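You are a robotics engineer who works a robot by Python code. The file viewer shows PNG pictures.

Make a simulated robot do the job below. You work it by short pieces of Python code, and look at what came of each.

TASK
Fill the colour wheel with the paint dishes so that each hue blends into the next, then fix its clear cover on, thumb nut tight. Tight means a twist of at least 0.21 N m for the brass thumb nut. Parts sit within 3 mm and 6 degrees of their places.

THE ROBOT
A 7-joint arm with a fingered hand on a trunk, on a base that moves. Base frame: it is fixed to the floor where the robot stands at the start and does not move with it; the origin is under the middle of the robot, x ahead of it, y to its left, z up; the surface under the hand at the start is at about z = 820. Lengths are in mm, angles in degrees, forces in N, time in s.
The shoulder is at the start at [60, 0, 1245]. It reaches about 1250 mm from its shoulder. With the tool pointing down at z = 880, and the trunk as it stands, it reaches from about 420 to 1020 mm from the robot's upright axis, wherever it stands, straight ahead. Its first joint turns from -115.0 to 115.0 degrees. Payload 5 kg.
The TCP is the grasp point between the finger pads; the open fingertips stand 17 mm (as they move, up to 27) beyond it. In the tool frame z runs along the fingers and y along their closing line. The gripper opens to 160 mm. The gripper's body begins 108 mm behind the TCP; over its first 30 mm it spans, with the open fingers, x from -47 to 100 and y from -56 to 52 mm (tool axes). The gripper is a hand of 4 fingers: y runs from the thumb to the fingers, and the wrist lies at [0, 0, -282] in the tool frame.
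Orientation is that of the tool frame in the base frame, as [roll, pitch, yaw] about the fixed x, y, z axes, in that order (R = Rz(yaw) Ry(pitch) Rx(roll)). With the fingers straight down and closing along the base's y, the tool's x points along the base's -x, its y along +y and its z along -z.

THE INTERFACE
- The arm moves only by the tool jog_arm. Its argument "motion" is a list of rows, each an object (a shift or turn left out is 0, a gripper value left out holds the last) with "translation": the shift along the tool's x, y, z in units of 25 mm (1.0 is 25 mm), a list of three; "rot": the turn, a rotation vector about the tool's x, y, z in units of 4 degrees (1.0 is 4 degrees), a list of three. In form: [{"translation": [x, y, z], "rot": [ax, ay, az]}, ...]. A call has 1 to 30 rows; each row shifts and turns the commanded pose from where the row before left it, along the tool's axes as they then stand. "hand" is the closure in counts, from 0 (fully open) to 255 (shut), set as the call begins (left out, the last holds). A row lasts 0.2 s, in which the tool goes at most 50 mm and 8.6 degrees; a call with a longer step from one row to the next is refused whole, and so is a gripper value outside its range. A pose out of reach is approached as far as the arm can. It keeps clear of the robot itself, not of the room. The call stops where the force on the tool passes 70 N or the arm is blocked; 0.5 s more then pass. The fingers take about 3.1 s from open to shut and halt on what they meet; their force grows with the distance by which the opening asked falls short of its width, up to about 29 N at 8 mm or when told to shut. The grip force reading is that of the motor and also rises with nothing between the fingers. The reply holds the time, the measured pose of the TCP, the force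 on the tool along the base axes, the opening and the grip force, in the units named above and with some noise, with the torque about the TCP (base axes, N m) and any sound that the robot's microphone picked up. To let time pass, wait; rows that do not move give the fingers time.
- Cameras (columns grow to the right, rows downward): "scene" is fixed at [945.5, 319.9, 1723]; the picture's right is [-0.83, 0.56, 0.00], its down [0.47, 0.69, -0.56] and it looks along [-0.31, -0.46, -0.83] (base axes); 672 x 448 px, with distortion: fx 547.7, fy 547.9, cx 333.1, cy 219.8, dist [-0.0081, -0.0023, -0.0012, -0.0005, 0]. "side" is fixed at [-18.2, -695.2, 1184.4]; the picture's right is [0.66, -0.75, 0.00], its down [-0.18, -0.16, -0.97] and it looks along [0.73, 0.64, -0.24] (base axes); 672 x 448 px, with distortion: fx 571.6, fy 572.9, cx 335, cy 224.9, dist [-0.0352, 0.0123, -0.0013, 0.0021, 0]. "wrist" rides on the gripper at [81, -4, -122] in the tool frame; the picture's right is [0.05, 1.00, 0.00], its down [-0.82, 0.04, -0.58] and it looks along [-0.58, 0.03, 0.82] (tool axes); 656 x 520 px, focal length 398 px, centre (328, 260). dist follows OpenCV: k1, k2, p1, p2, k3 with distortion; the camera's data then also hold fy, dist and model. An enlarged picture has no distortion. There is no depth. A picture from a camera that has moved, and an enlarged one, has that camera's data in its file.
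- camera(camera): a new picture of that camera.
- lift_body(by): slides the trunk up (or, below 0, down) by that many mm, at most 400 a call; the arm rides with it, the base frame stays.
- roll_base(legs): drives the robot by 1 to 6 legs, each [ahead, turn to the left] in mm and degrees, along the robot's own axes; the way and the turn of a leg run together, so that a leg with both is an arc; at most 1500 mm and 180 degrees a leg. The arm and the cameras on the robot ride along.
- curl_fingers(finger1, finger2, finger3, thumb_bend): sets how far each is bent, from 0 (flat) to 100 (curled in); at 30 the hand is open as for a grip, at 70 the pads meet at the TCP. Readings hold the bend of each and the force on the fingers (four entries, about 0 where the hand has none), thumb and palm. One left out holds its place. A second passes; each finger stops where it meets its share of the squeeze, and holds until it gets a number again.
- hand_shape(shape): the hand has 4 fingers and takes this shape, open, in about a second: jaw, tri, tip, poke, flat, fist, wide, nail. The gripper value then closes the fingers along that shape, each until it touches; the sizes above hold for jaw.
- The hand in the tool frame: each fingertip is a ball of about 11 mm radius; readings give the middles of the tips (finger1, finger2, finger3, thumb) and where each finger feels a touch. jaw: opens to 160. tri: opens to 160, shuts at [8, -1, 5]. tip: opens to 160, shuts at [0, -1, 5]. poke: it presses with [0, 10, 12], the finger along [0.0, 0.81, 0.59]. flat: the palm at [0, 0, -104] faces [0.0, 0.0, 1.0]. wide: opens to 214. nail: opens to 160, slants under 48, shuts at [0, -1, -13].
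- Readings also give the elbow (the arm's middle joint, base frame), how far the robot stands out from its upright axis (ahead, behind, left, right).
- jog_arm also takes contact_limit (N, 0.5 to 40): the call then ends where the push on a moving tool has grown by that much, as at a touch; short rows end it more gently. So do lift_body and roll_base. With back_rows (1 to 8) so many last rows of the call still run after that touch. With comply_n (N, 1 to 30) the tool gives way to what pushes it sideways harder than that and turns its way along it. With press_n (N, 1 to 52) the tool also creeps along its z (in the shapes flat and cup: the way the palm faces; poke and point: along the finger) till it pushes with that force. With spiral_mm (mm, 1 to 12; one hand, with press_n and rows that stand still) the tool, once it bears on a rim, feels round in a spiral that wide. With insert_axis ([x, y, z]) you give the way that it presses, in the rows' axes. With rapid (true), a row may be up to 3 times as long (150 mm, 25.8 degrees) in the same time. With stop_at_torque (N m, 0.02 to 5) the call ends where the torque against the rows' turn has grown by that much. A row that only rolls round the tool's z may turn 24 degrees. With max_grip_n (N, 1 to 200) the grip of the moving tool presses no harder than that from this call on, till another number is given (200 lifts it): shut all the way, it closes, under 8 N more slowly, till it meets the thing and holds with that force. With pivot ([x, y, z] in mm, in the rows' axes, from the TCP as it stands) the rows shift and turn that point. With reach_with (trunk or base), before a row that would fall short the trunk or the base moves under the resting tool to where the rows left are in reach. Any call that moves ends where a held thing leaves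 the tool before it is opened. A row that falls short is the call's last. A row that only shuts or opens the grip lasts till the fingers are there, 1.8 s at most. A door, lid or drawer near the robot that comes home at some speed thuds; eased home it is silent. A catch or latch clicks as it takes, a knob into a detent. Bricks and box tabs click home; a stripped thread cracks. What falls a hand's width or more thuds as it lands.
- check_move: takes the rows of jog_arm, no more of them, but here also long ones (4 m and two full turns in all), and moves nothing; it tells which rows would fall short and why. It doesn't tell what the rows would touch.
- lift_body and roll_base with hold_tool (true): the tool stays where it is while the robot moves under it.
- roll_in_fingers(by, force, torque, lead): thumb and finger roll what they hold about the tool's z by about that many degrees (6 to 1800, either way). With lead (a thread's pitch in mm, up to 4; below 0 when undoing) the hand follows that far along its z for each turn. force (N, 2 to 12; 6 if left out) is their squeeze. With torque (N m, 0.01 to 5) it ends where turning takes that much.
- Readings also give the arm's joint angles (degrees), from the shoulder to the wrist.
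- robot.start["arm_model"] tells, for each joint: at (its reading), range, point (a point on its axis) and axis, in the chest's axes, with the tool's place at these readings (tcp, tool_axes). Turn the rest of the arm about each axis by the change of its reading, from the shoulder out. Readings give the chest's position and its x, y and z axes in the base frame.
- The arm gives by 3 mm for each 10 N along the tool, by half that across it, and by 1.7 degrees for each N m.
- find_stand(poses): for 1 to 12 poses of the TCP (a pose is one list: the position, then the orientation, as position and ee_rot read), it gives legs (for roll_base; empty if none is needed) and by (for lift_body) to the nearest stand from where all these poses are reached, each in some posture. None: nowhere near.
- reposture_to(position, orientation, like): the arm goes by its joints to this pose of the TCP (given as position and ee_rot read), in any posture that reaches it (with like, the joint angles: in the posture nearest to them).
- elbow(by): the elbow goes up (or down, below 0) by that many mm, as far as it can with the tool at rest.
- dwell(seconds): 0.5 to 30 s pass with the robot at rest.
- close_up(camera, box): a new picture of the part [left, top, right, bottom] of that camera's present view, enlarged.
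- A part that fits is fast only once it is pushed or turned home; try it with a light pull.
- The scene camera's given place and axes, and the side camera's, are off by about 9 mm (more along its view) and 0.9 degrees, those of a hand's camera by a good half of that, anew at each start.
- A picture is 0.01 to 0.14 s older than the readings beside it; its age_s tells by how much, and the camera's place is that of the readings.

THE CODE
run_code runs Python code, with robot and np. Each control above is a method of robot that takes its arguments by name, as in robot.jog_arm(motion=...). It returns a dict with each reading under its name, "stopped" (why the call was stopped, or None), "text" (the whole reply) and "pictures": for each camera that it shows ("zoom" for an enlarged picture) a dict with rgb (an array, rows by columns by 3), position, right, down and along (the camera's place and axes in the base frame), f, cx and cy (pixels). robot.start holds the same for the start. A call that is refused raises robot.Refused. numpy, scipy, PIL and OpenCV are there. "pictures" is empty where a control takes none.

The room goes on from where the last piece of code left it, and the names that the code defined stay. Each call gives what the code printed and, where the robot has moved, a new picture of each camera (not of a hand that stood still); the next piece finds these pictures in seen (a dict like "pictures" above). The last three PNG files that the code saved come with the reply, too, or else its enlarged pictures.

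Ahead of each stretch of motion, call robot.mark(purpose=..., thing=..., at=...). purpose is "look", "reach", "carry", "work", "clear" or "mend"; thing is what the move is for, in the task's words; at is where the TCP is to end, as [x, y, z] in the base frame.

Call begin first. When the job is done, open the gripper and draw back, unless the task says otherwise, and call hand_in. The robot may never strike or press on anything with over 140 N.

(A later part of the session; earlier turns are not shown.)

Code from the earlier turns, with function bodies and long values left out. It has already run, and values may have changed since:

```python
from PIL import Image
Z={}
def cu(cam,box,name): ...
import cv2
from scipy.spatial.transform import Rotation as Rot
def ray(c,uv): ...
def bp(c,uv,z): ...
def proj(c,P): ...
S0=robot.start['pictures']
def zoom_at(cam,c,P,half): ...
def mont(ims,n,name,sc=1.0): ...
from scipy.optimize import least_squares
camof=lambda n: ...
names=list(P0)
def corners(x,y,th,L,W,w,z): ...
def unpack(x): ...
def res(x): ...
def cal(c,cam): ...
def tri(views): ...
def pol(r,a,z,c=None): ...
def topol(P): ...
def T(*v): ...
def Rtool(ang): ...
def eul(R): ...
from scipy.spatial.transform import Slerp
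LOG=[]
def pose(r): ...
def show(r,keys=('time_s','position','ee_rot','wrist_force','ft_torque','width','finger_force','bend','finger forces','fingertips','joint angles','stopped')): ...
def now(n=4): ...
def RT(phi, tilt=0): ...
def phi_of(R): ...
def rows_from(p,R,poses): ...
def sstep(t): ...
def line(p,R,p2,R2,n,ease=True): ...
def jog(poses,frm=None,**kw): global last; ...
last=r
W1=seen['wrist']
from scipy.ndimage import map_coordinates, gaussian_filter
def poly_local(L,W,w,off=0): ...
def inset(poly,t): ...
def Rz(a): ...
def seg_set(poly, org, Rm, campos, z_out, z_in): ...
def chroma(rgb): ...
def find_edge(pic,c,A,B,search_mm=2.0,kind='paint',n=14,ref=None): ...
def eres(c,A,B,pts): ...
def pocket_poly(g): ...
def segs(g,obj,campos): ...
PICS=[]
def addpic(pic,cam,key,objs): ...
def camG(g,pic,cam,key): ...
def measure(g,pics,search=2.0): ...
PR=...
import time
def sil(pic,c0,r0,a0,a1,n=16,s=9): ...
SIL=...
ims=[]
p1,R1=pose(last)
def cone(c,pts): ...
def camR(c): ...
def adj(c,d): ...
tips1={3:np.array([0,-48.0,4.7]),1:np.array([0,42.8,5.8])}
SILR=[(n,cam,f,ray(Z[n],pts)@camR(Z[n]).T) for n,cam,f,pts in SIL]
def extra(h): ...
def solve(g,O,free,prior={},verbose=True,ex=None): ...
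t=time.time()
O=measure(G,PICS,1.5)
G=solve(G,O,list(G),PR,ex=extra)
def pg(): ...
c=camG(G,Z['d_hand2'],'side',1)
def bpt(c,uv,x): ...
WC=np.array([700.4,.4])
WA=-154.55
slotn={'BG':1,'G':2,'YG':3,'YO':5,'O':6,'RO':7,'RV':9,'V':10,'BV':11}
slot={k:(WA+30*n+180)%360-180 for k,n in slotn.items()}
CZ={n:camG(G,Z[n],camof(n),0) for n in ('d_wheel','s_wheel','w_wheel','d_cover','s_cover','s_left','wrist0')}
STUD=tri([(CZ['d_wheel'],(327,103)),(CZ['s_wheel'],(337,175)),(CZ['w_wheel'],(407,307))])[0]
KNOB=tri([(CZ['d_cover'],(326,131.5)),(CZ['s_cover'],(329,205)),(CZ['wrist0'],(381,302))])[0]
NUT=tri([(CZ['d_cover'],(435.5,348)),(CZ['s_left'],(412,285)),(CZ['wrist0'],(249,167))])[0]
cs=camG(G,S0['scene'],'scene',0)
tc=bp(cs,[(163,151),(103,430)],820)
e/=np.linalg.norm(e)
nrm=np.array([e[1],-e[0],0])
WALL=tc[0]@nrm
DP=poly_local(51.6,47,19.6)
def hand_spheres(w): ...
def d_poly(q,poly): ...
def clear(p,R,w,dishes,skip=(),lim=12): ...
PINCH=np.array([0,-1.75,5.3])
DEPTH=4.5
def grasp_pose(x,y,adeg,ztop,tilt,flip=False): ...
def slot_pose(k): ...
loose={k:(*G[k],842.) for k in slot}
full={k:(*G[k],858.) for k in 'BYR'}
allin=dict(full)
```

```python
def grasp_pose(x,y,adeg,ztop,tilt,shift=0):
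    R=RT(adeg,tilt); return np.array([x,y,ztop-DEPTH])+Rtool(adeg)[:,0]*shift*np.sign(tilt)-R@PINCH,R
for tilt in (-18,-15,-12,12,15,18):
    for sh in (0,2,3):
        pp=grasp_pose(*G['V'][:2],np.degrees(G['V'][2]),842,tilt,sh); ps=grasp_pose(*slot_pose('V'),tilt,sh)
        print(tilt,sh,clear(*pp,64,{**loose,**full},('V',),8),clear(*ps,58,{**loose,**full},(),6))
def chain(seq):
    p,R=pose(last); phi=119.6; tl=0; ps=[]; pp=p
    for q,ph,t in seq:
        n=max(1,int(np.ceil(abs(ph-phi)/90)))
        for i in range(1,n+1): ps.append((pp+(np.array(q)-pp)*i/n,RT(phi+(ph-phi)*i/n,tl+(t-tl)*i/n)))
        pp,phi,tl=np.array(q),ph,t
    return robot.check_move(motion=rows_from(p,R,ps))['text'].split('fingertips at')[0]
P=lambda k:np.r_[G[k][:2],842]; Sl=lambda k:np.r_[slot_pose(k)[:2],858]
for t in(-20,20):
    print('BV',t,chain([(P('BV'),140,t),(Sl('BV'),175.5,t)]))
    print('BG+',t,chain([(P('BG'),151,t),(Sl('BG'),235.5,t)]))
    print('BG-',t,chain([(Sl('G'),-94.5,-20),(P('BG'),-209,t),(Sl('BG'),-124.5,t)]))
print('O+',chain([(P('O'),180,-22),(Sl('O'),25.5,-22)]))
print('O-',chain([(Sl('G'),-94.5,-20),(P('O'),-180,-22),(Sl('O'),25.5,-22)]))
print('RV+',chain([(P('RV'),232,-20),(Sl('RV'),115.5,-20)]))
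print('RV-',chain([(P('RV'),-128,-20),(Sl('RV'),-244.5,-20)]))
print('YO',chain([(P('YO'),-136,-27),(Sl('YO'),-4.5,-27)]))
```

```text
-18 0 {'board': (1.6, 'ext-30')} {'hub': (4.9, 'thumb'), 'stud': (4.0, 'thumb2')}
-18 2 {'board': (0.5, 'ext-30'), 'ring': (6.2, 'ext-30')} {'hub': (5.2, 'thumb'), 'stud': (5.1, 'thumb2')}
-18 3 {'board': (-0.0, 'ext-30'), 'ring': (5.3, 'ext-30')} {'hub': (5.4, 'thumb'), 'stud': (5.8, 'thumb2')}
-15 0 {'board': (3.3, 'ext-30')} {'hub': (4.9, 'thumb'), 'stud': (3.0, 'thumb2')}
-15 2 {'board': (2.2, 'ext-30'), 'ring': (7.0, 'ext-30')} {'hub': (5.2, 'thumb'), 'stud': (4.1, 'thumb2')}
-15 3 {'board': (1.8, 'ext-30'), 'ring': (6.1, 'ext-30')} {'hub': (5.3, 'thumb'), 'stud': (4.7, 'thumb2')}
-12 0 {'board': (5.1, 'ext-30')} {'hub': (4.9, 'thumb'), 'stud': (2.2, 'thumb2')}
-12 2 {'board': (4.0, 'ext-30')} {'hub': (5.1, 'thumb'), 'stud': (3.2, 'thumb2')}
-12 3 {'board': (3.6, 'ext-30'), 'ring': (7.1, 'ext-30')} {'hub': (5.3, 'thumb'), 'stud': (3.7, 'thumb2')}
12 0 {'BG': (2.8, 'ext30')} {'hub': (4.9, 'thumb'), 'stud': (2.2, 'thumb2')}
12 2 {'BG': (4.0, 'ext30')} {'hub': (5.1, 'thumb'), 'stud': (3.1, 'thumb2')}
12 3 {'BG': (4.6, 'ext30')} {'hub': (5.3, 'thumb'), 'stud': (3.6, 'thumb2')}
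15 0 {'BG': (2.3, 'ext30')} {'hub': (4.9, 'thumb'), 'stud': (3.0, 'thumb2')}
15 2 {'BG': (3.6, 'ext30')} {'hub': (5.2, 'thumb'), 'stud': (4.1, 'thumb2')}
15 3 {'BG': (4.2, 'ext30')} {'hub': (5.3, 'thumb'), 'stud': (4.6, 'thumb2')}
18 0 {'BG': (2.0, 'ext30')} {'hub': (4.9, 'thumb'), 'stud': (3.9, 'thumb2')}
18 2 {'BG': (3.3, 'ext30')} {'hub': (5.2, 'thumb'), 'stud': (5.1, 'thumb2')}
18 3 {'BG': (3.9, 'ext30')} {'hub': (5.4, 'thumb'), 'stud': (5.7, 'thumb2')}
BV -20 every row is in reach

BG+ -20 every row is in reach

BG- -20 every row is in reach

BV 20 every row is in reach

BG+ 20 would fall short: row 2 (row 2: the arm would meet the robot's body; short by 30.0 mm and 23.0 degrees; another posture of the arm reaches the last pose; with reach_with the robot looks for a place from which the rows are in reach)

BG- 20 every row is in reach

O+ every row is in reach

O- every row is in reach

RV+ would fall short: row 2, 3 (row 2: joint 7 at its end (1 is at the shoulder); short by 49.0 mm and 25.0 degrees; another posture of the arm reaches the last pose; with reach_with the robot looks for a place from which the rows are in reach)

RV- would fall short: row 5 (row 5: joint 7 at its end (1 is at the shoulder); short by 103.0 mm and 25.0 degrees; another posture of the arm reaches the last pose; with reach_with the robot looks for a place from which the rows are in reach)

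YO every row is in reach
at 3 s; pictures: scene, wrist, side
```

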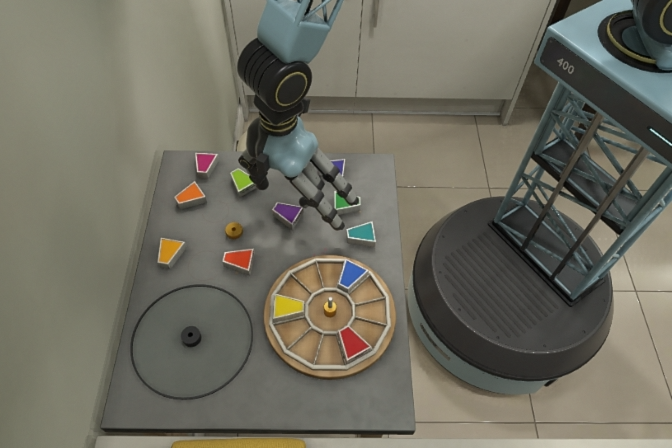

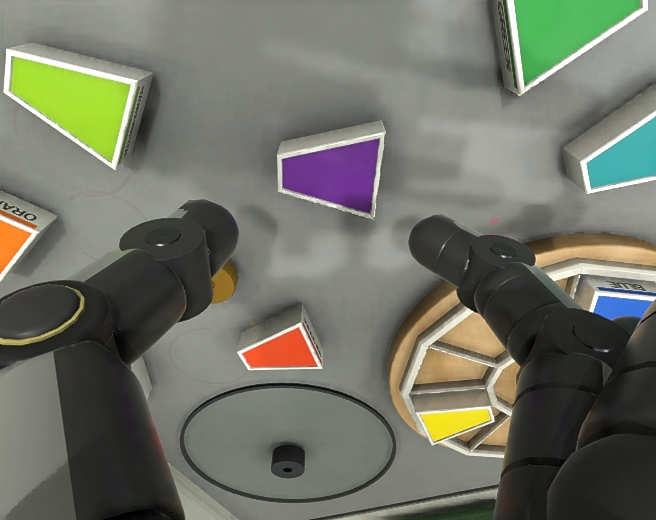

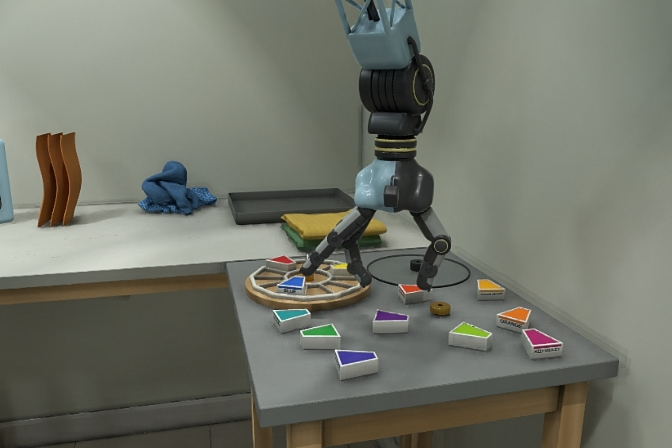

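```python
def descend(p,R,p2,R2,n,frac=.65):
    sl=Slerp([0,1],Rot.from_matrix([R,R2])); out=[]
    for i in range(1,n+1):
        s=sstep(i/n); s2=sstep(i/n/frac); q=p+(p2-p)*s2; q[2]=p[2]+(p2[2]-p[2])*s
        out.append((q,sl(s2).as_matrix()))
    return out
TILT={'V':18}; SH={'V':2.5}
pg_,Rg=grasp_pose(*G['V'][:2],np.degrees(G['V'][2]),842,18,2.5)
p,R=pose(last)
ps=descend(p,R,pg_,Rg,8)
print([clear(*q,68,{**loose,**full},('V',),5) for q in ps])
robot.mark(purpose='reach',thing='violet paint dish',at=list(pg_))
r=jog(ps); show(r)
def wzoom(P,half_mm=60):
    W=robot.camera(camera='wrist')['pictures']['wrist']; c=adj(W,G['wrist'])
    h=half_mm*c['f']/((np.array(P)-c['position'])@c['along'])
    return zoom_at('wrist',c,P,float(np.clip(h,56,328)))
def szoom(cam,P,h=54): return zoom_at(cam,adj(S0[cam],G[cam]),P,h)
a=wzoom(np.r_[G['V'][:2],842]); b=szoom('side',np.r_[G['V'][:2],850]); c=szoom('scene',np.r_[G['V'][:2],850],80)
p,R=pose(last); print(R.T@(a['position']-p),camR(a)@R)
```

```text
[{}, {}, {}, {}, {}, {}, {'BG': (4.6, 'ext30')}, {'BG': (3.6, 'ext30')}]
t 5.3 pos [ 648.5 -224.2  841.2] err [ 0.64  0.82 -1.34] roterr [ 0.16  0.09 -0.01] F [-0.4, -0.4, -0.4] w 69.7 gf 0.0 stop None
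{'time_s': 5.3, 'position': [648.5, -224.2, 841.2], 'ee_rot': [179.8, 18.0, -150.2], 'wrist_force': [-0.4, -0.4, -0.4], 'ft_torque': [-0.03, 0.0, -0.02], 'width': 69.7, 'finger_force': 0.0, 'bend': [2.0, 53.0, 2.0, 52.0], 'finger forces': [0.0, 0.1, 0.1, 0.0, 0.0, 0.0], 'fingertips': [[31.2, 123.9, -15.0], [0.1, 45.4, 6.2], [-29.6, 124.4, -15.1], [-0.2, -48.0, 4.7]], 'joint angles': [49.1, 53.1, 26.3, 114.2, -31.3, 8.9, -123.2], 'stopped': None}
[  79.98   -4.22 -123.47] [[ 0.05  1.   -0.  ]
 [-0.82  0.04 -0.58]
 [-0.58  0.03  0.82]]
at 5 s; pictures: scene, wrist, side, 097_zoom.png, 098_zoom.png, 099_zoom.png
```

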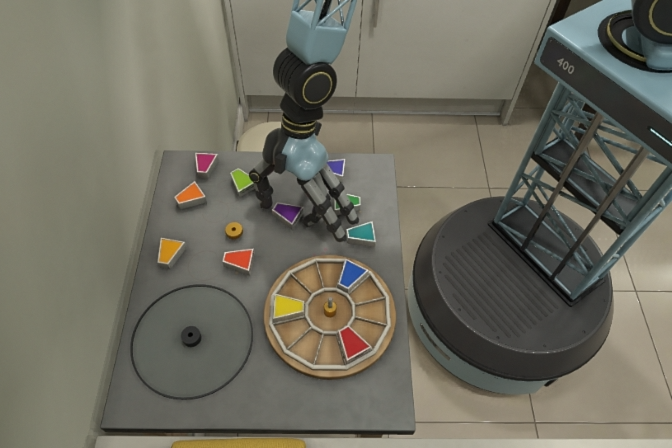

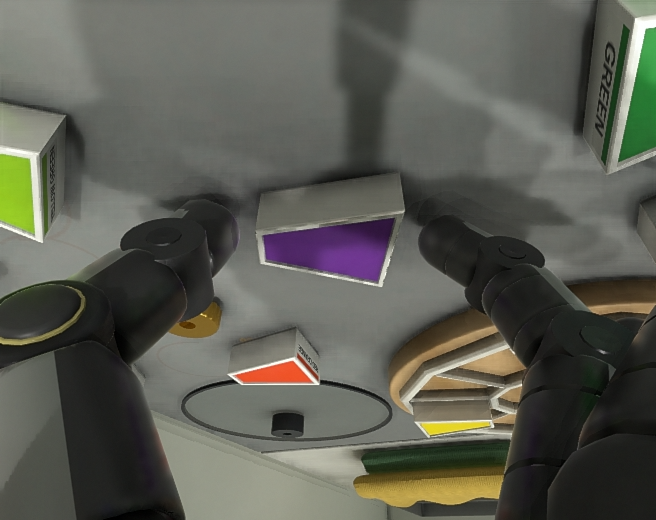

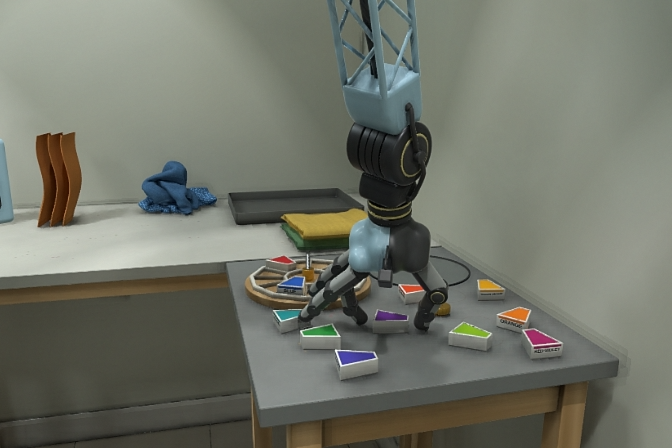

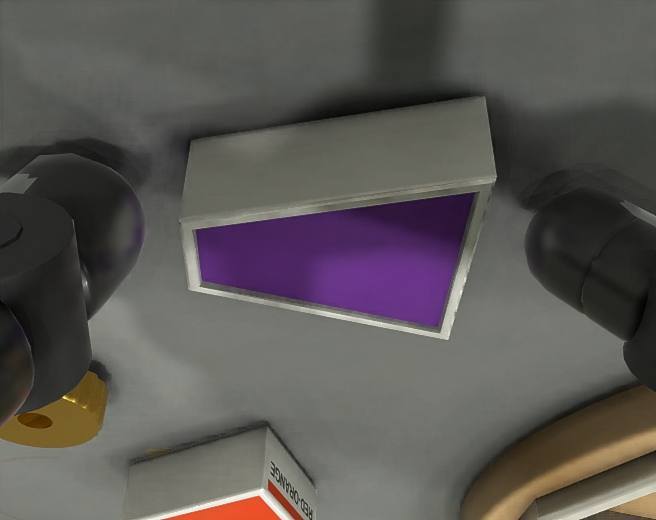

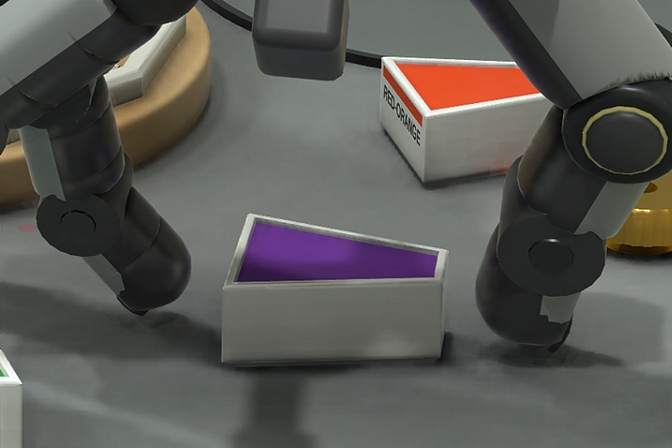

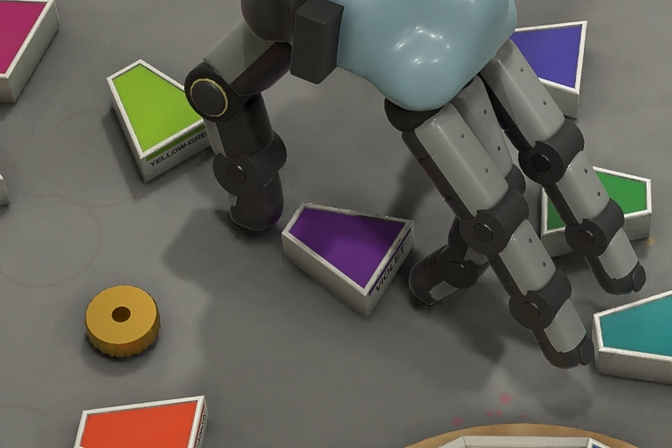

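```python
MT=R1.T@(W1['position']-p1); u,s,vt=np.linalg.svd(camR(W1)@R1); MR=u@vt
def tool_from(c):
    u,s,vt=np.linalg.svd(camR(c).T@MR); R=u@vt; return c['position']-R@MT,R
def here():
    return tool_from(robot.camera(camera='wrist')['pictures']['wrist'])
p,R=here(); print(p-pg_,np.degrees(Rot.from_matrix(R@Rg.T).as_rotvec()))
KEY=[2]
def newkey():
    k=KEY[0]; KEY[0]+=1; G['pose',k]=np.zeros(6); PR['pose',k]=(np.zeros(6),np.array([.3,.3,.3,.04,.04,.04])); return k
k=newkey(); addpic(a,'wrist',k,['V'])
O2=measure(G,PICS[-1:],2); g2=solve(G,O2,['V'],{}); print(g2['V'],G['V'])
robot.mark(purpose='reach',thing='violet paint dish',at=list(pg_))
still={'translation':[0,0,0],'rot':[0,0,0]}
r=robot.jog_arm(motion=[still],hand=255,max_grip_n=12); last=r; print(r['text'])
a=wzoom(np.r_[G['V'][:2],842]); b=szoom('side',np.r_[G['V'][:2],850])
print(here()[0]-p)
```

```text
[ 0.68  0.02 -0.05] [ 0.09  0.29 -0.09]
n 4 rms 0.52 med 0.41
[ 653.36 -224.26    2.09] [ 652.31 -224.48    2.09]
time_s: 7.1
position: [648.4, -223.9, 841.0]
ee_rot: [179.8, 17.9, -150.2]
wrist_force: [-0.6, -0.6, 0.3]
mean force: [-0.09, -0.03, 0.29]
ft_torque: [-0.03, 0.02, -0.01]
width: 47.4
finger_force: 12.2
shape: tip
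bend: [12.0, 59.0, 12.0, 58.0]
finger forces: [0.0, 10.8, 0.0, 0.0, 10.8, 0.0]
fingertips: [[29.2, 112.0, -4.8], [0.0, 33.4, 6.2], [-30.3, 112.3, -4.9], [0.5, -36.5, 4.5]]
touch: [-, [-0.2, 25.9, 6.2], -, [0.9, -25.8, 4.0]]
joint angles: [49.1, 53.1, 26.3, 114.2, -31.3, 8.9, -123.2]
elbow: [351.3, -304.1, 1514.8]
joints allow a turn about the tool's z of: [360.0, -80.0]
trunk travel left (down, up): [-600.0, 390.0]
robot x, y, heading: [2.2, -1.5, 0.0]
stands out: [692.0, 310.0, 350.0, 392.0]
chest position: [-0.4, -0.1, 1244.6]
chest axes: [[1.0, 0.0, -0.0001], [0.0, 1.0, 0.0001], [0.0001, -0.0001, 1.0]]
[-0.06  0.29 -0.17]
at 7 s; pictures: scene, wrist, side, 104_zoom.png, 105_zoom.png
```

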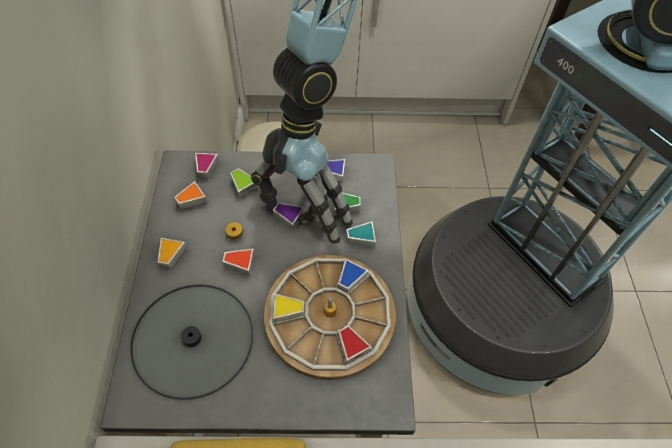

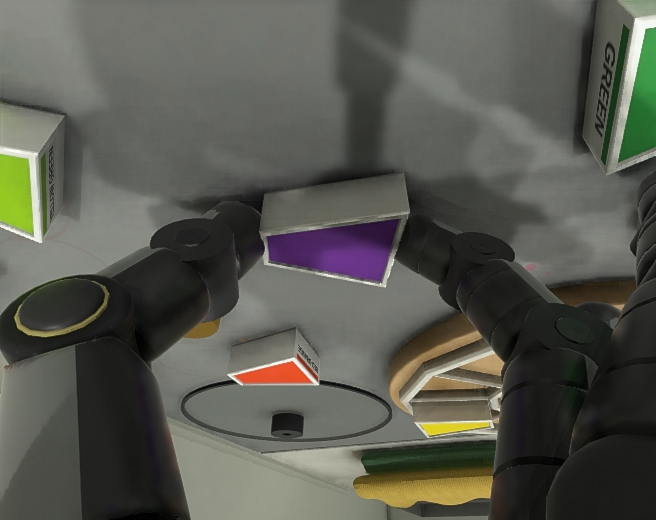

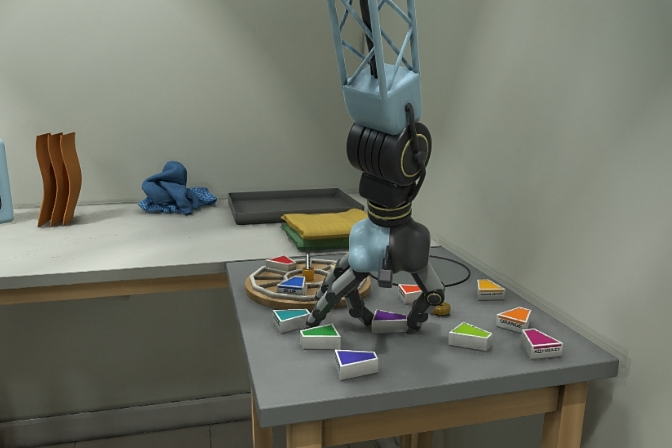

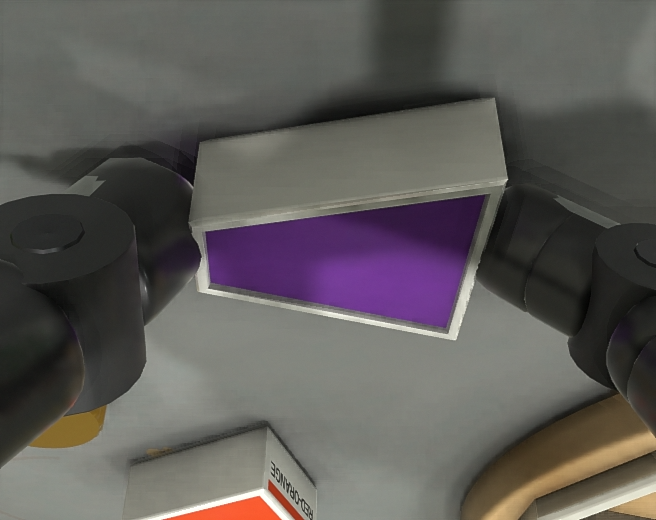

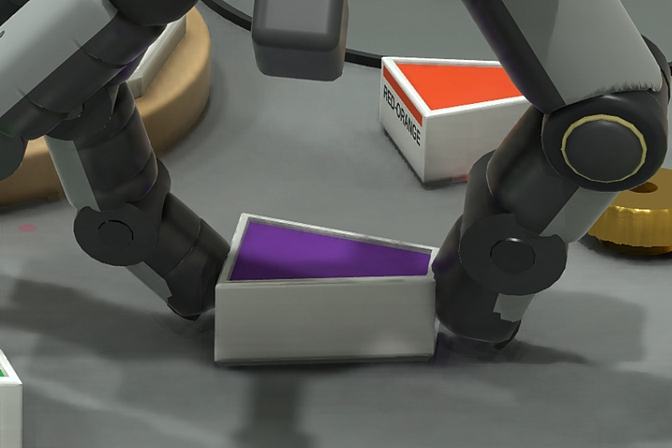

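```python
EXT={'open':(124.4,-14),'shut':(112,-4.8)}
def hand_spheres(w,ext=None):
    S=[]; h=(68-w)/2; ey,ez=ext or EXT['shut' if w<52 else 'open']
    def cap(a,b,r,tag,n=6):
        for t in np.linspace(0,1,n): S.append((np.array(a)*(1-t)+np.array(b)*t,r,tag))
    cap([0,-47.5+h,4.5],[0,-54+h*.8,-19],12.5,'thumb'); cap([0,-54+h*.8,-19],[0,-69.5+h*.45,-58],13,'thumb2',10); S.append((np.array([0,-69.5+h*.45,-58]),19,'thumb3'))
    cap([0,44-h,6],[0,58-h*.6,-14.5],11,'fing'); cap([0,58-h*.6,-14.5],[0,66.5-h*.4,-54],11.5,'fing2',10)
    for x in(-30,30): cap([x,ey,ez],[x,35,-108],12.5,'ext%d'%x,16)
    for x in(-25,25):
        for y in(-32,28): cap([x,y,-128],[x,y,-160],27,'palm',3)
    cap([85,-4,-120],[85,-4,-140],20,'cam',3); cap([0,0,-180],[0,0,-300],58,'wrist',4)
    return S
PINCH=np.array([0,-.3,5.3])
def tilt_of(R): 
    x=Rtool(phi_of(R))[:,0]; return np.degrees(np.arcsin(-R[:,2]@x))
def near(a,ref): return a+360*np.round((ref-a)/360)
STATE={'phi':120.}
def transfer(p,R,p2,R2,phi2,ztop,n=None,up=3,down=3,lead=1.6,lag=1.6,vmax=42,wmax=7.9,bow=None):
    # pinch point rises to ztop, travels while the hand turns, and sinks at the goal; one flowing path
    phi1=near(phi_of(R),STATE['phi']); phi2=near(phi_of(R2),phi2); t1,t2=tilt_of(R),tilt_of(R2)
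    a=p+R@PINCH; b=p2+R2@PINCH
    E1=RT(phi1,t1).T@R; E2=RT(phi2,t2).T@R2; sl=Slerp([0,1],Rot.from_matrix([E1,E2]))
    ang=np.hypot(phi2-phi1,t2-t1); dist=np.linalg.norm((b-a)[:2]); acc=2.5
    m=max(ang/wmax,dist/vmax,1.5)+acc
    N=int(np.ceil(m+lead+lag)); m=N-lead-lag
    def trap(t):
        t=np.clip(t,0,m); v=1/(m-acc)
        return .5*v*t*t/acc if t<acc else 1-.5*v*(m-t)**2/acc if t>m-acc else v*(t-acc/2)
    out=[]
    for i in range(1,N+1):
        s=trap(i-lead); q=a+(b-a)*s
        if bow is not None: q=q+np.r_[bow,0]*4*s*(1-s)
        q[2]=a[2]+(ztop-a[2])*sstep(i/up)+(b[2]-ztop)*sstep((i-(N-down))/down)
        Rq=RT(phi1+(phi2-phi1)*s,t1+(t2-t1)*s)@sl(float(np.clip(s,0,1))).as_matrix(); out.append((q-Rq@PINCH,Rq))
    return out,phi2
def dish_clear(pd,Rd,dishes):
    # bottom outline of a held dish against the other things
    pts=np.array([DP[i]*(1-t)+DP[(i+1)%4]*t for i in range(4) for t in np.linspace(0,1,6)[:-1]]); out={}
    for q in pd+np.c_[pts,np.full(len(pts),-22.)]@Rd.T:
        cy=lambda c,rad,z:np.hypot(max(0,np.hypot(*(q[:2]-c[:2]))-rad),max(0,q[2]-z))
        ds=dict(stud=cy(STUD,4,888),nut=cy(NUT,17,835),ring=cy(WC,107,844),board=cy(WC,118,836),knob=cy(KNOB,16,840))
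        for k,(x,y,a,z) in dishes.items(): ds[k]=np.hypot(d_poly(Rz(-a)[:2,:2]@(q[:2]-[x,y]),DP),max(0,q[2]-z))
        for k,v in ds.items(): out[k]=min(v,out.get(k,99))
    return out
def path_check(p,R,ps,w,dishes,held=None,skip=(),lim=8):
    worst={}; prev=(p,R)
    for j,(q,Rq) in enumerate(ps):
        for u,Ru in line(*prev,q,Rq,2,False):
            for k,v in clear(u,Ru,w,dishes,skip,lim).items():
                if v[0]<worst.get(k,(99,))[0]: worst[k]=(*v,j)
            if held is not None:
                for k,v in dish_clear(u+Ru@held[0],Ru@held[1],dishes).items():
                    if v<lim and v<worst.get('d_'+k,(99,))[0]: worst['d_'+k]=(round(float(v),1),j)
        prev=(q,Rq)
    return worst
def fit_dish(pic,guess,z,search=3,free_z=False):
    g=dict(G); g['t_w']=np.array(guess,float); g['zw']=np.array([z]); pl=[(pic,'wrist',None,['t_w'])]
    for s in(search,1.5):
        O=measure(g,pl,s); g=solve(g,O,['t_w']+['zw']*free_z,{'t_w':(np.array(guess,float),np.array([5,5,.1])),'zw':(np.array([z]),np.array([2.]))},verbose=(s==1.5))
    return (g['t_w'],g['zw'][0]) if free_z else g['t_w']
def inhand(pic,guess,z):
    d=fit_dish(pic,guess,z); p,R=tool_from(pic); return R.T@(np.r_[d[:2],z]-p),R.T@Rz(d[2])
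def tool_for(held,x,y,adeg,z):
    R=Rz(np.radians(adeg))@held[1].T; return np.array([x,y,z])-R@held[0],R
held=inhand(a,G['V'],842); print(held[0],tilt_of(here()[1]))
loose.pop('V')
x,y,ad,z=slot_pose('V'); p2,R2=tool_for(held,x,y,ad,z+22)
p,R=here()
ps,ph=transfer(p,R,p2,R2,145.5,895); print(len(ps),path_check(p,R,ps,48,{**loose,**full},held))
```

```text
n 4 rms 0.81 med 0.52
[-4.33 -0.27  1.72] 17.76162369999292
12 {}
at 7 s; pictures: none, as the robot has not moved
```

```python
def jog(poses,frm=None,**kw):
    global last
    p,R=here() if frm is None else frm
    r=robot.jog_arm(motion=rows_from(p,R,poses),**kw); last=r
    pm,Rm=here(); LOG.append((poses[-1],(pm,Rm),r))
    print('t',r['time_s'],'pos',pm,'err',pm-poses[-1][0],'roterr',np.degrees(Rot.from_matrix(Rm@poses[-1][1].T).as_rotvec()),'F',r['wrist_force'],'w',r['width'],'gf',r['finger_force'],'bend',r['bend'],'ff',r['finger forces'],'stop',r['stopped'])
    return r
robot.mark(purpose='carry',thing='violet paint dish',at=list(tool_for(held,x,y,ad,z)[0]))
r=jog(ps,(p,R)); STATE['phi']=ph; print(r['fingertips'],r['joint angles'])
p,R=here(); pd=p+R@held[0]
a=wzoom(pd); a2=wzoom(np.r_[WC,840],130); b=szoom('side',pd,70); c=szoom('scene',pd,70)
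h2=inhand(a,[pd[0],pd[1],np.radians(ad)],pd[2]); print(h2[0]-held[0],np.degrees(Rot.from_matrix(h2[1]@held[1].T).as_rotvec()))
```

```text
t 10.1 pos [637.08  35.74 881.35] err [-1.63 -1.5   0.94] roterr [-0.02 -0.33 -0.03] F [-0.8, -0.3, -0.4] w 47.4 gf 11.6 bend [27.0, 59.0, 27.0, 58.0] ff [0.0, 10.8, 0.0, 0.1, 10.7, 0.1] stop None
[[30.2, 94.9, 4.3], [0.0, 33.4, 6.2], [-30.1, 94.5, 4.4], [0.5, -36.5, 4.5]] [27.6, 46.9, 28.1, 122.7, -33.7, 6.9, -120.8]
n 3 rms 0.36 med 0.28
[-0.16 -0.12  0.05] [-0.29  0.18  0.01]
at 10 s; pictures: scene, wrist, side, 116_zoom.png, 117_zoom.png, 118_zoom.png
```

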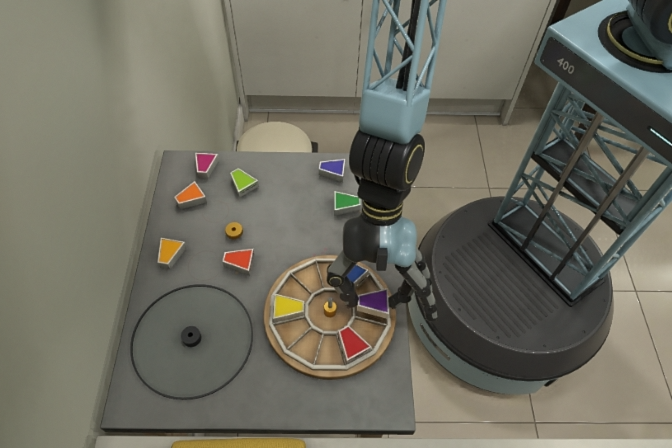

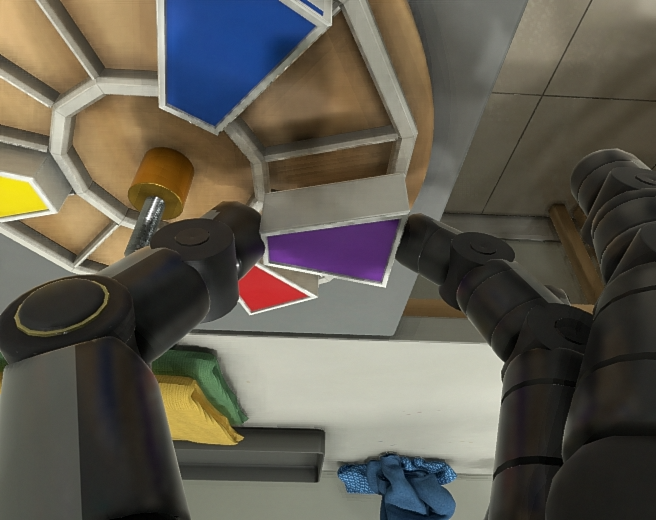

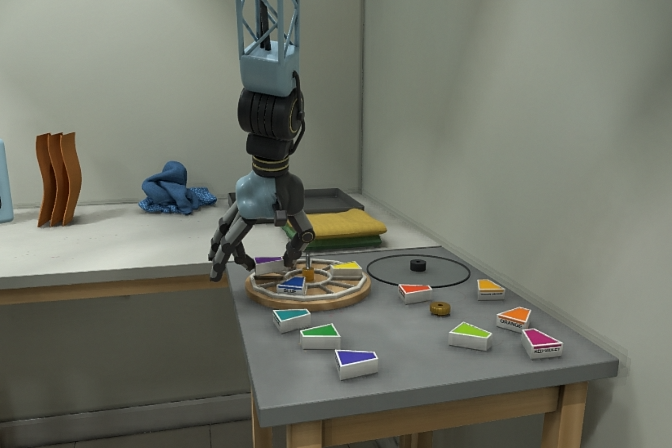

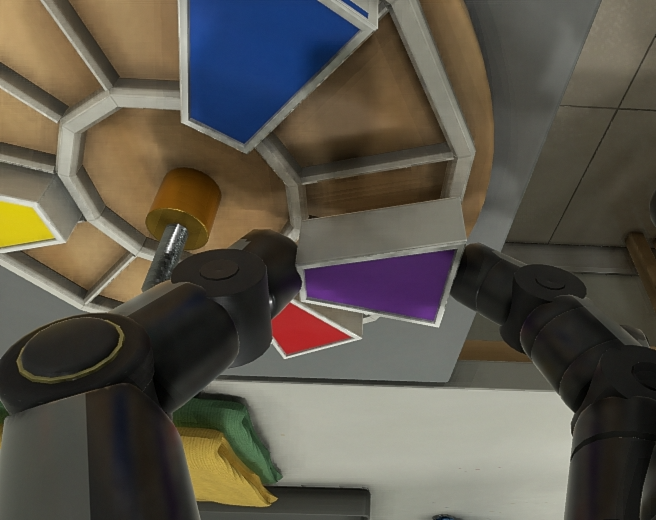

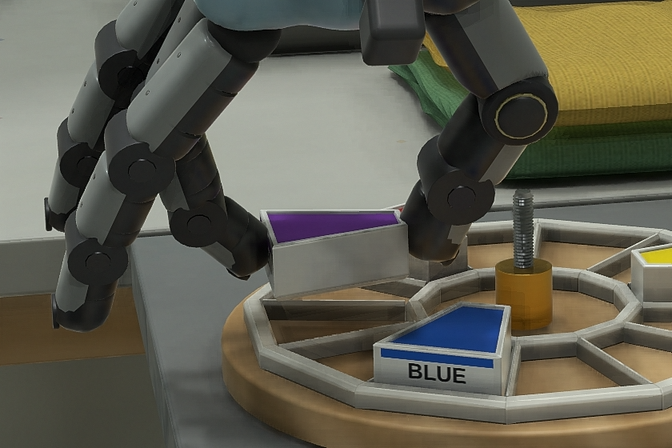

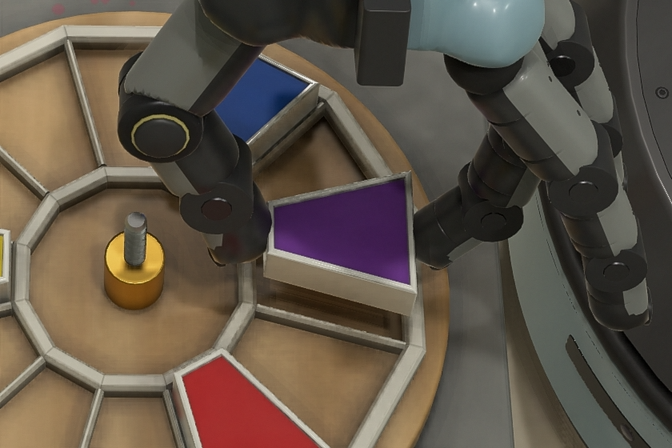

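```python
def wheel_here(pics,objs,verbose=True):
    # shift of the wrist camera pose that best fits the wheel in these pictures
    k=newkey(); pl=[(pc,'wrist',k,objs) for pc in pics]; g=dict(G)
    pr={('pose',k):(np.zeros(6),np.array([1.5,1.5,1.5,.1,.1,.1]))}
    for s in(2.5,1.5):
        O=measure(g,pl,s); g=solve(g,O,[('pose',k)],pr,verbose=(s==1.5))
    PICS.extend(pl); G['pose',k]=g['pose',k]
    c0=adj(pics[0],G['wrist']); c1=camG(g,pics[0],'wrist',k); p,R=tool_from(pics[0])
    dR=camR(c1).T@camR(c0); pt=c1['position']+dR@(p-c0['position'])
    if verbose: print([(o[3],o[4]) for o in O]); print('true-minus-reported tcp',pt-p,'rot',np.degrees(Rot.from_matrix(dR).as_rotvec()))
    return pt-p,dR
dp,dR=wheel_here([a2],list(range(12))+['B','Y','R'])
def overlay(pic,cam,key,objs,name=None,g=None):
    g=g or G; c=camG(g,pic,cam,key); im=pic['rgb'].copy()
    for o in objs:
        for A,B in segs(g,o,c['position']).values():
            if min((A-c['position'])@c['along'],(B-c['position'])@c['along'])<20: continue
            u=proj(c,[A,B])-.5; cv2.line(im,tuple(int(v*16) for v in u[0]),tuple(int(v*16) for v in u[1]),(0,255,0),1,cv2.LINE_AA,4)
    if name: Image.fromarray(im).save(name)
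    return im
overlay(a2,'wrist',KEY[0]-1,list(range(12))+['B','Y','R'],'a.png')
pd=p+R@h2[0]+dp; print('dish-slot',pd-np.array([x,y,z]),np.degrees(np.arctan2(*(dR@R@h2[1])[[1,0],0]))-ad)
# cross-check with the fixed cameras
g=dict(G); g['t_w']=np.array([pd[0],pd[1],np.radians(ad)]); g['zw']=np.array([pd[2]])
O=measure(g,[(b,'side',None,['t_w']),(c,'scene',None,['t_w'])],2); g=solve(g,O,['t_w','zw']); print(g['t_w'][:2]-[x,y],np.degrees(g['t_w'][2])-ad,g['zw']-z)
```

```text
n 12 rms 1.33 med 0.67
[(1, 2), (2, 2), (5, 0), (5, 1), (11, 3), ('B', 1), ('B', 2), ('B', 3), ('Y', 1), ('Y', 2), ('R', 0), ('R', 1)]
true-minus-reported tcp [ 1.94  3.19 -0.9 ] rot [ 0.09 -0.04 -0.11]
dish-slot [ 0.51  1.76 22.05] -0.0687424567324797
n 5 rms 0.98 med 0.86
[-0.42  1.34] -0.15611873682487953 [23.34]
at 10 s; pictures: a.png
```

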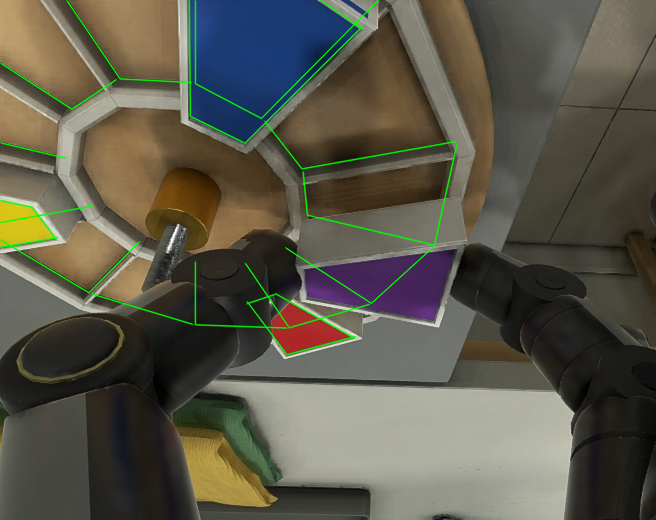

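```python
for k in list(PR):
    if isinstance(k,tuple): PR[k]=(np.zeros(6),np.array([.7,.7,.7,.08,.08,.08]))
def newkey():
    k=KEY[0]; KEY[0]+=1; G['pose',k]=np.zeros(6); PR['pose',k]=(np.zeros(6),np.array([.7,.7,.7,.08,.08,.08])); return k
OC={}
def refit():
    global G
    O=[]
    for e in PICS:
        if id(e) not in OC: OC[id(e)]=measure(G,[e],1.5)
        O+=OC[id(e)]
    G=solve(G,O,list(G),PR,ex=extra)
refit(); pg()
```

```text
n 214 rms 1.03 med 0.42
scene [10.62  2.23  0.92  0.13  0.96 -0.55] 
side [ 1.79 -3.68 -2.43  0.16  0.11 -0.08] 
wrist [-2.81  0.48 -3.77  0.14  0.35 -0.1 ] 
paint [46.95 41.33 16.14  1.13] 
zt [842.21] 
zw [858.33] 
wheel [699.47  -1.35  -2.69 836.75] -154.41
pocket [43.55 98.4   0.65] 
RV [ 730.32 -422.2    -2.22] -127.44
YG [ 686.19 -344.15    1.64] 94.22
O [ 793.84 -365.5    -3.14] -179.65
YO [ 883.31 -267.09   -2.36] -135.5
RO [ 783.21 -183.21    2.44] 139.76
V [ 652.43 -224.75    2.09] 119.98
BV [ 515.05 -268.29    2.44] 139.96
G [ 538.27 -178.43   -0.6 ] -34.51
BG [ 560.16 -102.89    2.64] 151.53
B [636.04 -31.87  -2.69] -154.4
Y [758.41 -41.26  -0.6 ] -34.38
R [705.39  69.39   1.49] 85.6
('pose', 0) [-0.71 -0.65  0.5  -0.01  0.   -0.06] 
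('pose', 1) [ 0.35  0.26 -0.82  0.09  0.03 -0.01] 
tipT [ -0.01 -47.99   4.55  12.5 ] 
tipF [-0.04 42.57  6.1  10.97] 
('pose', 2) [ 0.33 -0.15 -0.89 -0.    0.02 -0.  ] 
('pose', 3) [-0.25  0.51  1.19 -0.05 -0.03  0.06]
at 10 s; pictures: none, as the robot has not moved
```

```python
def update_wheel():
    global WC,WA,slot,STUD,ZW,ZT,RD
    WC=(G['wheel'][:2]+np.mean([G[k][:2] for k in 'BYR'],0))/2; WA=np.degrees(G['wheel'][2])
    slot={k:(WA+30*n+180)%360-180 for k,n in slotn.items()}; ZW=G['zw'][0]; ZT=G['zt'][0]
    RD=np.mean([np.linalg.norm(G[k][:2]-np.mean([G[k][:2] for k in 'BYR'],0)) for k in 'BYR']); STUD=np.r_[WC,ZW+30]
    for k in full: 
        if k in 'BYR' and len(k)==1: full[k]=(*G[k],858.)
def slot_pose(k): return (*pol(RD,slot[k],0,WC)[:2],slot[k],ZW)
update_wheel(); print(WC,G['wheel'][:2],WA,RD)
hz=inhand(Z_pick:=PICS[-2][0],G['V'],ZT)  # before closing
p,R=here()
h2=inhand(a,[pd[0],pd[1],np.radians(ad)],(p+R@hz[0])[2])
dp,dR=wheel_here([a2],list(range(12))+['B','Y','R']); PICS.pop()
x,y,ad,z=slot_pose('V'); pd=p+R@h2[0]+dp; e=np.array([x,y,z])-pd; ea=ad-np.degrees(np.arctan2(*(dR@R@h2[1])[[1,0],0])); print(e,ea)
```

```text
[699.71  -1.3 ] [699.47  -1.35] -154.40556156664243 70.85488334718562
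n 4 rms 0.72 med 0.61
n 3 rms 0.45 med 0.31
n 12 rms 1.15 med 0.65
[(1, 2), (2, 2), (5, 0), (5, 1), (11, 3), ('B', 1), ('B', 2), ('B', 3), ('Y', 1), ('Y', 2), ('R', 0), ('R', 1)]
true-minus-reported tcp [ 1.06  0.99 -0.27] rot [ 0.06 -0.   -0.08]
[  0.1   -1.28 -22.5 ] 0.10430267961237405
at 10 s; pictures: none, as the robot has not moved
```

```python
def lower(p,R,e,ea,pivot,extra=.5,tail=(3.5,2.5,1.5,1.2,1.0)):
    H=-e[2]+extra; rest=H-sum(tail); n=max(1,int(np.ceil(rest/5))); steps=[rest/n]*n+list(tail); out=[]; dz=0
    for i,s in enumerate(steps):
        dz+=s; f=min(1,(i+1)/2); Q=Rz(np.radians(ea*f))
        out.append((pivot+Q@(p-pivot)+np.r_[e[:2]*f,-dz],Q@R))
    return out
ps=lower(p,R,e,ea,p+R@h2[0])
robot.mark(purpose='carry',thing='violet paint dish',at=list(ps[-1][0]))
r=jog(ps,(p,R),contact_limit=3); print(r['text'])
p,R=here(); pd=p+R@h2[0]
a=wzoom(pd); a2=wzoom(np.r_[WC,840],110); b=szoom('side',pd,50); c=szoom('scene',pd,50)
```

```text
t 11.9 pos [638.04  35.68 862.83] err [0.85 1.22 4.48] roterr [ 0.03  0.07 -0.02] F [-0.2, 0.6, 1.3] w 47.4 gf 12.3 bend [27.0, 59.0, 27.0, 58.0] ff [0.1, 11.8, 0.0, 0.0, 11.0, 0.1] stop stopped in row 7: the force on the tool changed by as much as was asked; the commanded pose now lies on the row's line, as far along as the tool got
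time_s: 11.9
position: [637.0, 37.6, 862.2]
ee_rot: [179.9, 18.3, -124.9]
wrist_force: [-0.2, 0.6, 1.3]
ft_torque: [-0.01, 0.04, 0.0]
width: 47.4
finger_force: 12.3
shape: tip
bend: [27.0, 59.0, 27.0, 58.0]
finger forces: [0.1, 11.8, 0.0, 0.0, 11.0, 0.1]
fingertips: [[30.2, 94.9, 4.3], [0.3, 34.2, 5.5], [-30.1, 94.5, 4.4], [0.5, -36.5, 4.5]]
touch: [-, [1.5, 27.6, 7.8], -, [-0.1, -25.9, 4.2]]
joint angles: [26.2, 48.7, 26.2, 122.0, -34.4, 5.3, -120.5]
elbow: [428.0, -159.0, 1544.5]
joints allow a turn about the tool's z of: [360.0, -90.0]
trunk travel left (down, up): [-600.0, 390.0]
robot x, y, heading: [2.2, -1.5, 0.0]
stands out: [709.0, 310.0, 350.0, 350.0]
chest position: [-0.5, 0.0, 1244.7]
chest axes: [[1.0, 0.0, 0.0], [0.0, 1.0, 0.0], [0.0, 0.0, 1.0]]
stopped in row 7: the force on the tool changed by as much as was asked; the commanded pose now lies on the row's line, as far along as the tool got
at 12 s; pictures: scene, wrist, side, 127_zoom.png, 128_zoom.png, 129_zoom.png
```

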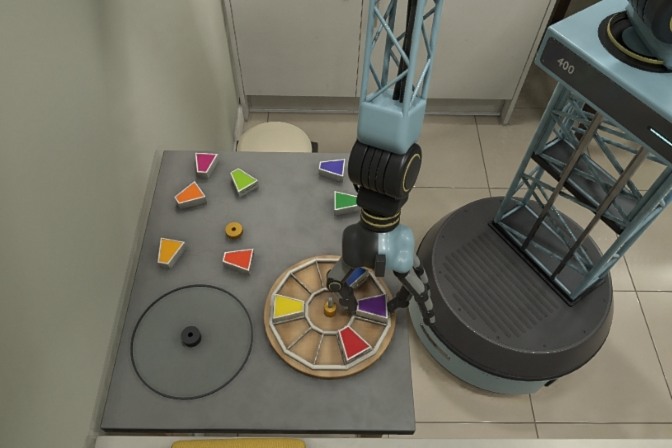

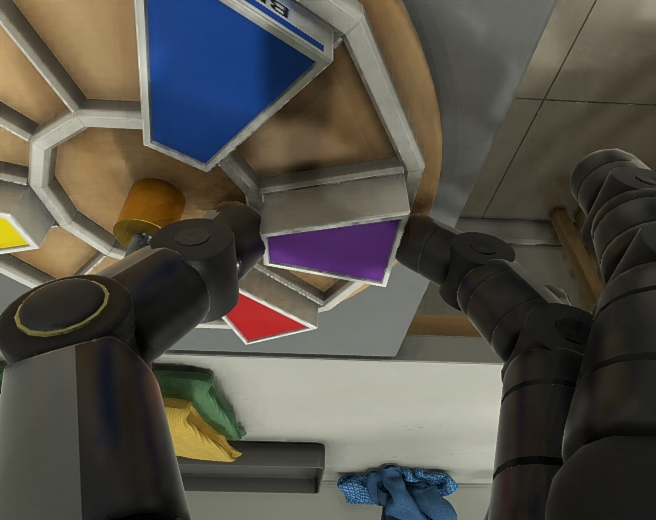

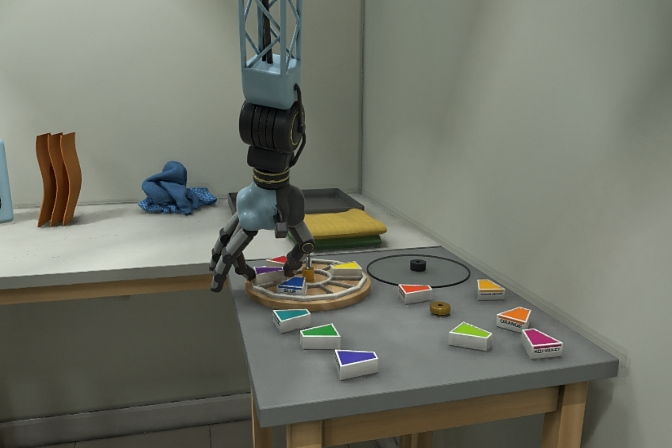

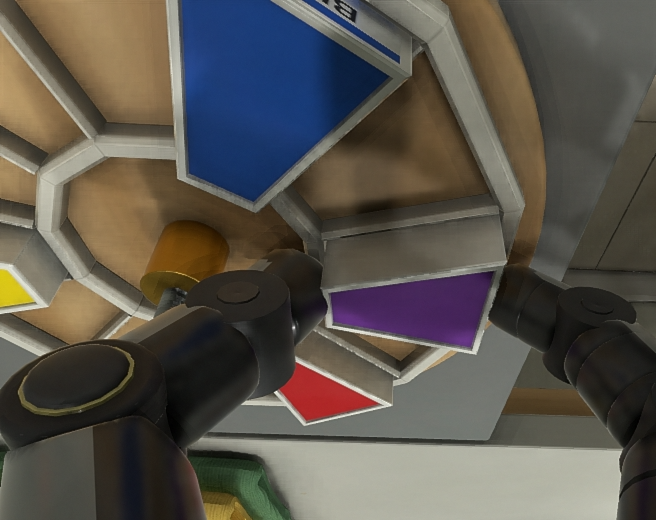

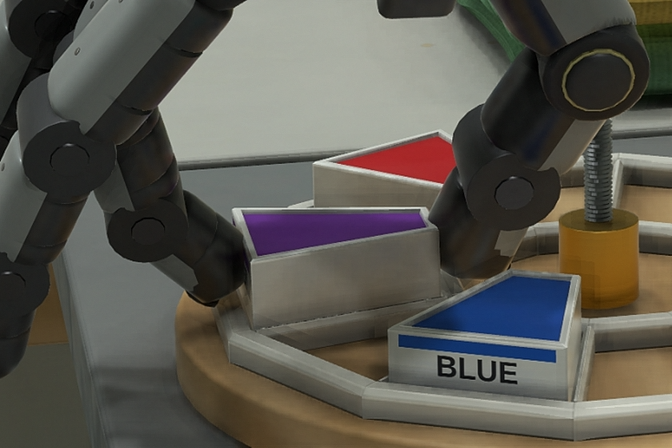

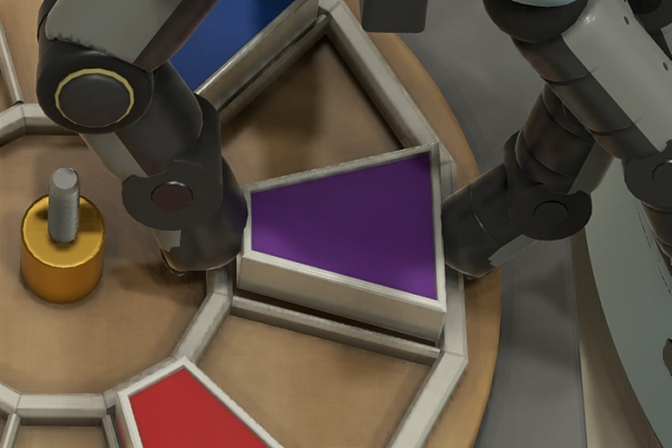

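```python
g=dict(G); g['t_w']=np.array([pd[0],pd[1],np.radians(ad)]); g['zw']=np.array([pd[2]])
O=measure(g,[(b,'side',None,['t_w']),(c,'scene',None,['t_w'])],2); g=solve(g,O,['t_w','zw']); print(g['t_w'][:2]-[x,y],np.degrees(g['t_w'][2])-ad,g['zw']-z)
dp,dR=wheel_here([a2],list(range(12))+['B','Y','R']); print(pd+dp-[x,y,z])
robot.mark(purpose='clear',thing='violet paint dish',at=list(p))
r=robot.jog_arm(motion=[still],hand=160); last=r; show(r)
a=wzoom(pd); b=szoom('side',pd,50); c=szoom('scene',pd,50)
```

```text
n 8 rms 1.38 med 0.85
[-0.91  0.  ] -0.7803904783640121 [4.61]
n 14 rms 1.52 med 0.67
[(1, 1), (1, 2), (2, 2), (5, 0), (5, 1), (11, 3), ('B', 0), ('B', 1), ('B', 2), ('B', 3), ('Y', 2), ('R', 0), ('R', 1), ('R', 3)]
true-minus-reported tcp [-0.08  0.36 -0.45] rot [ 0.02  0.03 -0.03]
[-0.29  0.59  3.8 ]
{'time_s': 13.4, 'position': [637.1, 37.5, 862.0], 'ee_rot': [180.0, 18.3, -124.9], 'wrist_force': [-1.0, -0.2, 0.4], 'ft_torque': [-0.01, 0.01, -0.01], 'width': 59.8, 'finger_force': 0.0, 'bend': [4.0, 55.0, 4.0, 55.0], 'finger forces': [0.1, 0.0, 0.1, 0.0, 0.0, 0.0], 'fingertips': [[30.7, 121.9, -12.2], [0.6, 39.7, 5.5], [-29.7, 122.3, -13.1], [0.1, -41.6, 3.9]], 'joint angles': [26.0, 48.7, 26.0, 122.1, -34.4, 5.1, -120.4], 'stopped': None}
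at 13 s; pictures: scene, wrist, side, 133_zoom.png, 134_zoom.png, 135_zoom.png
```

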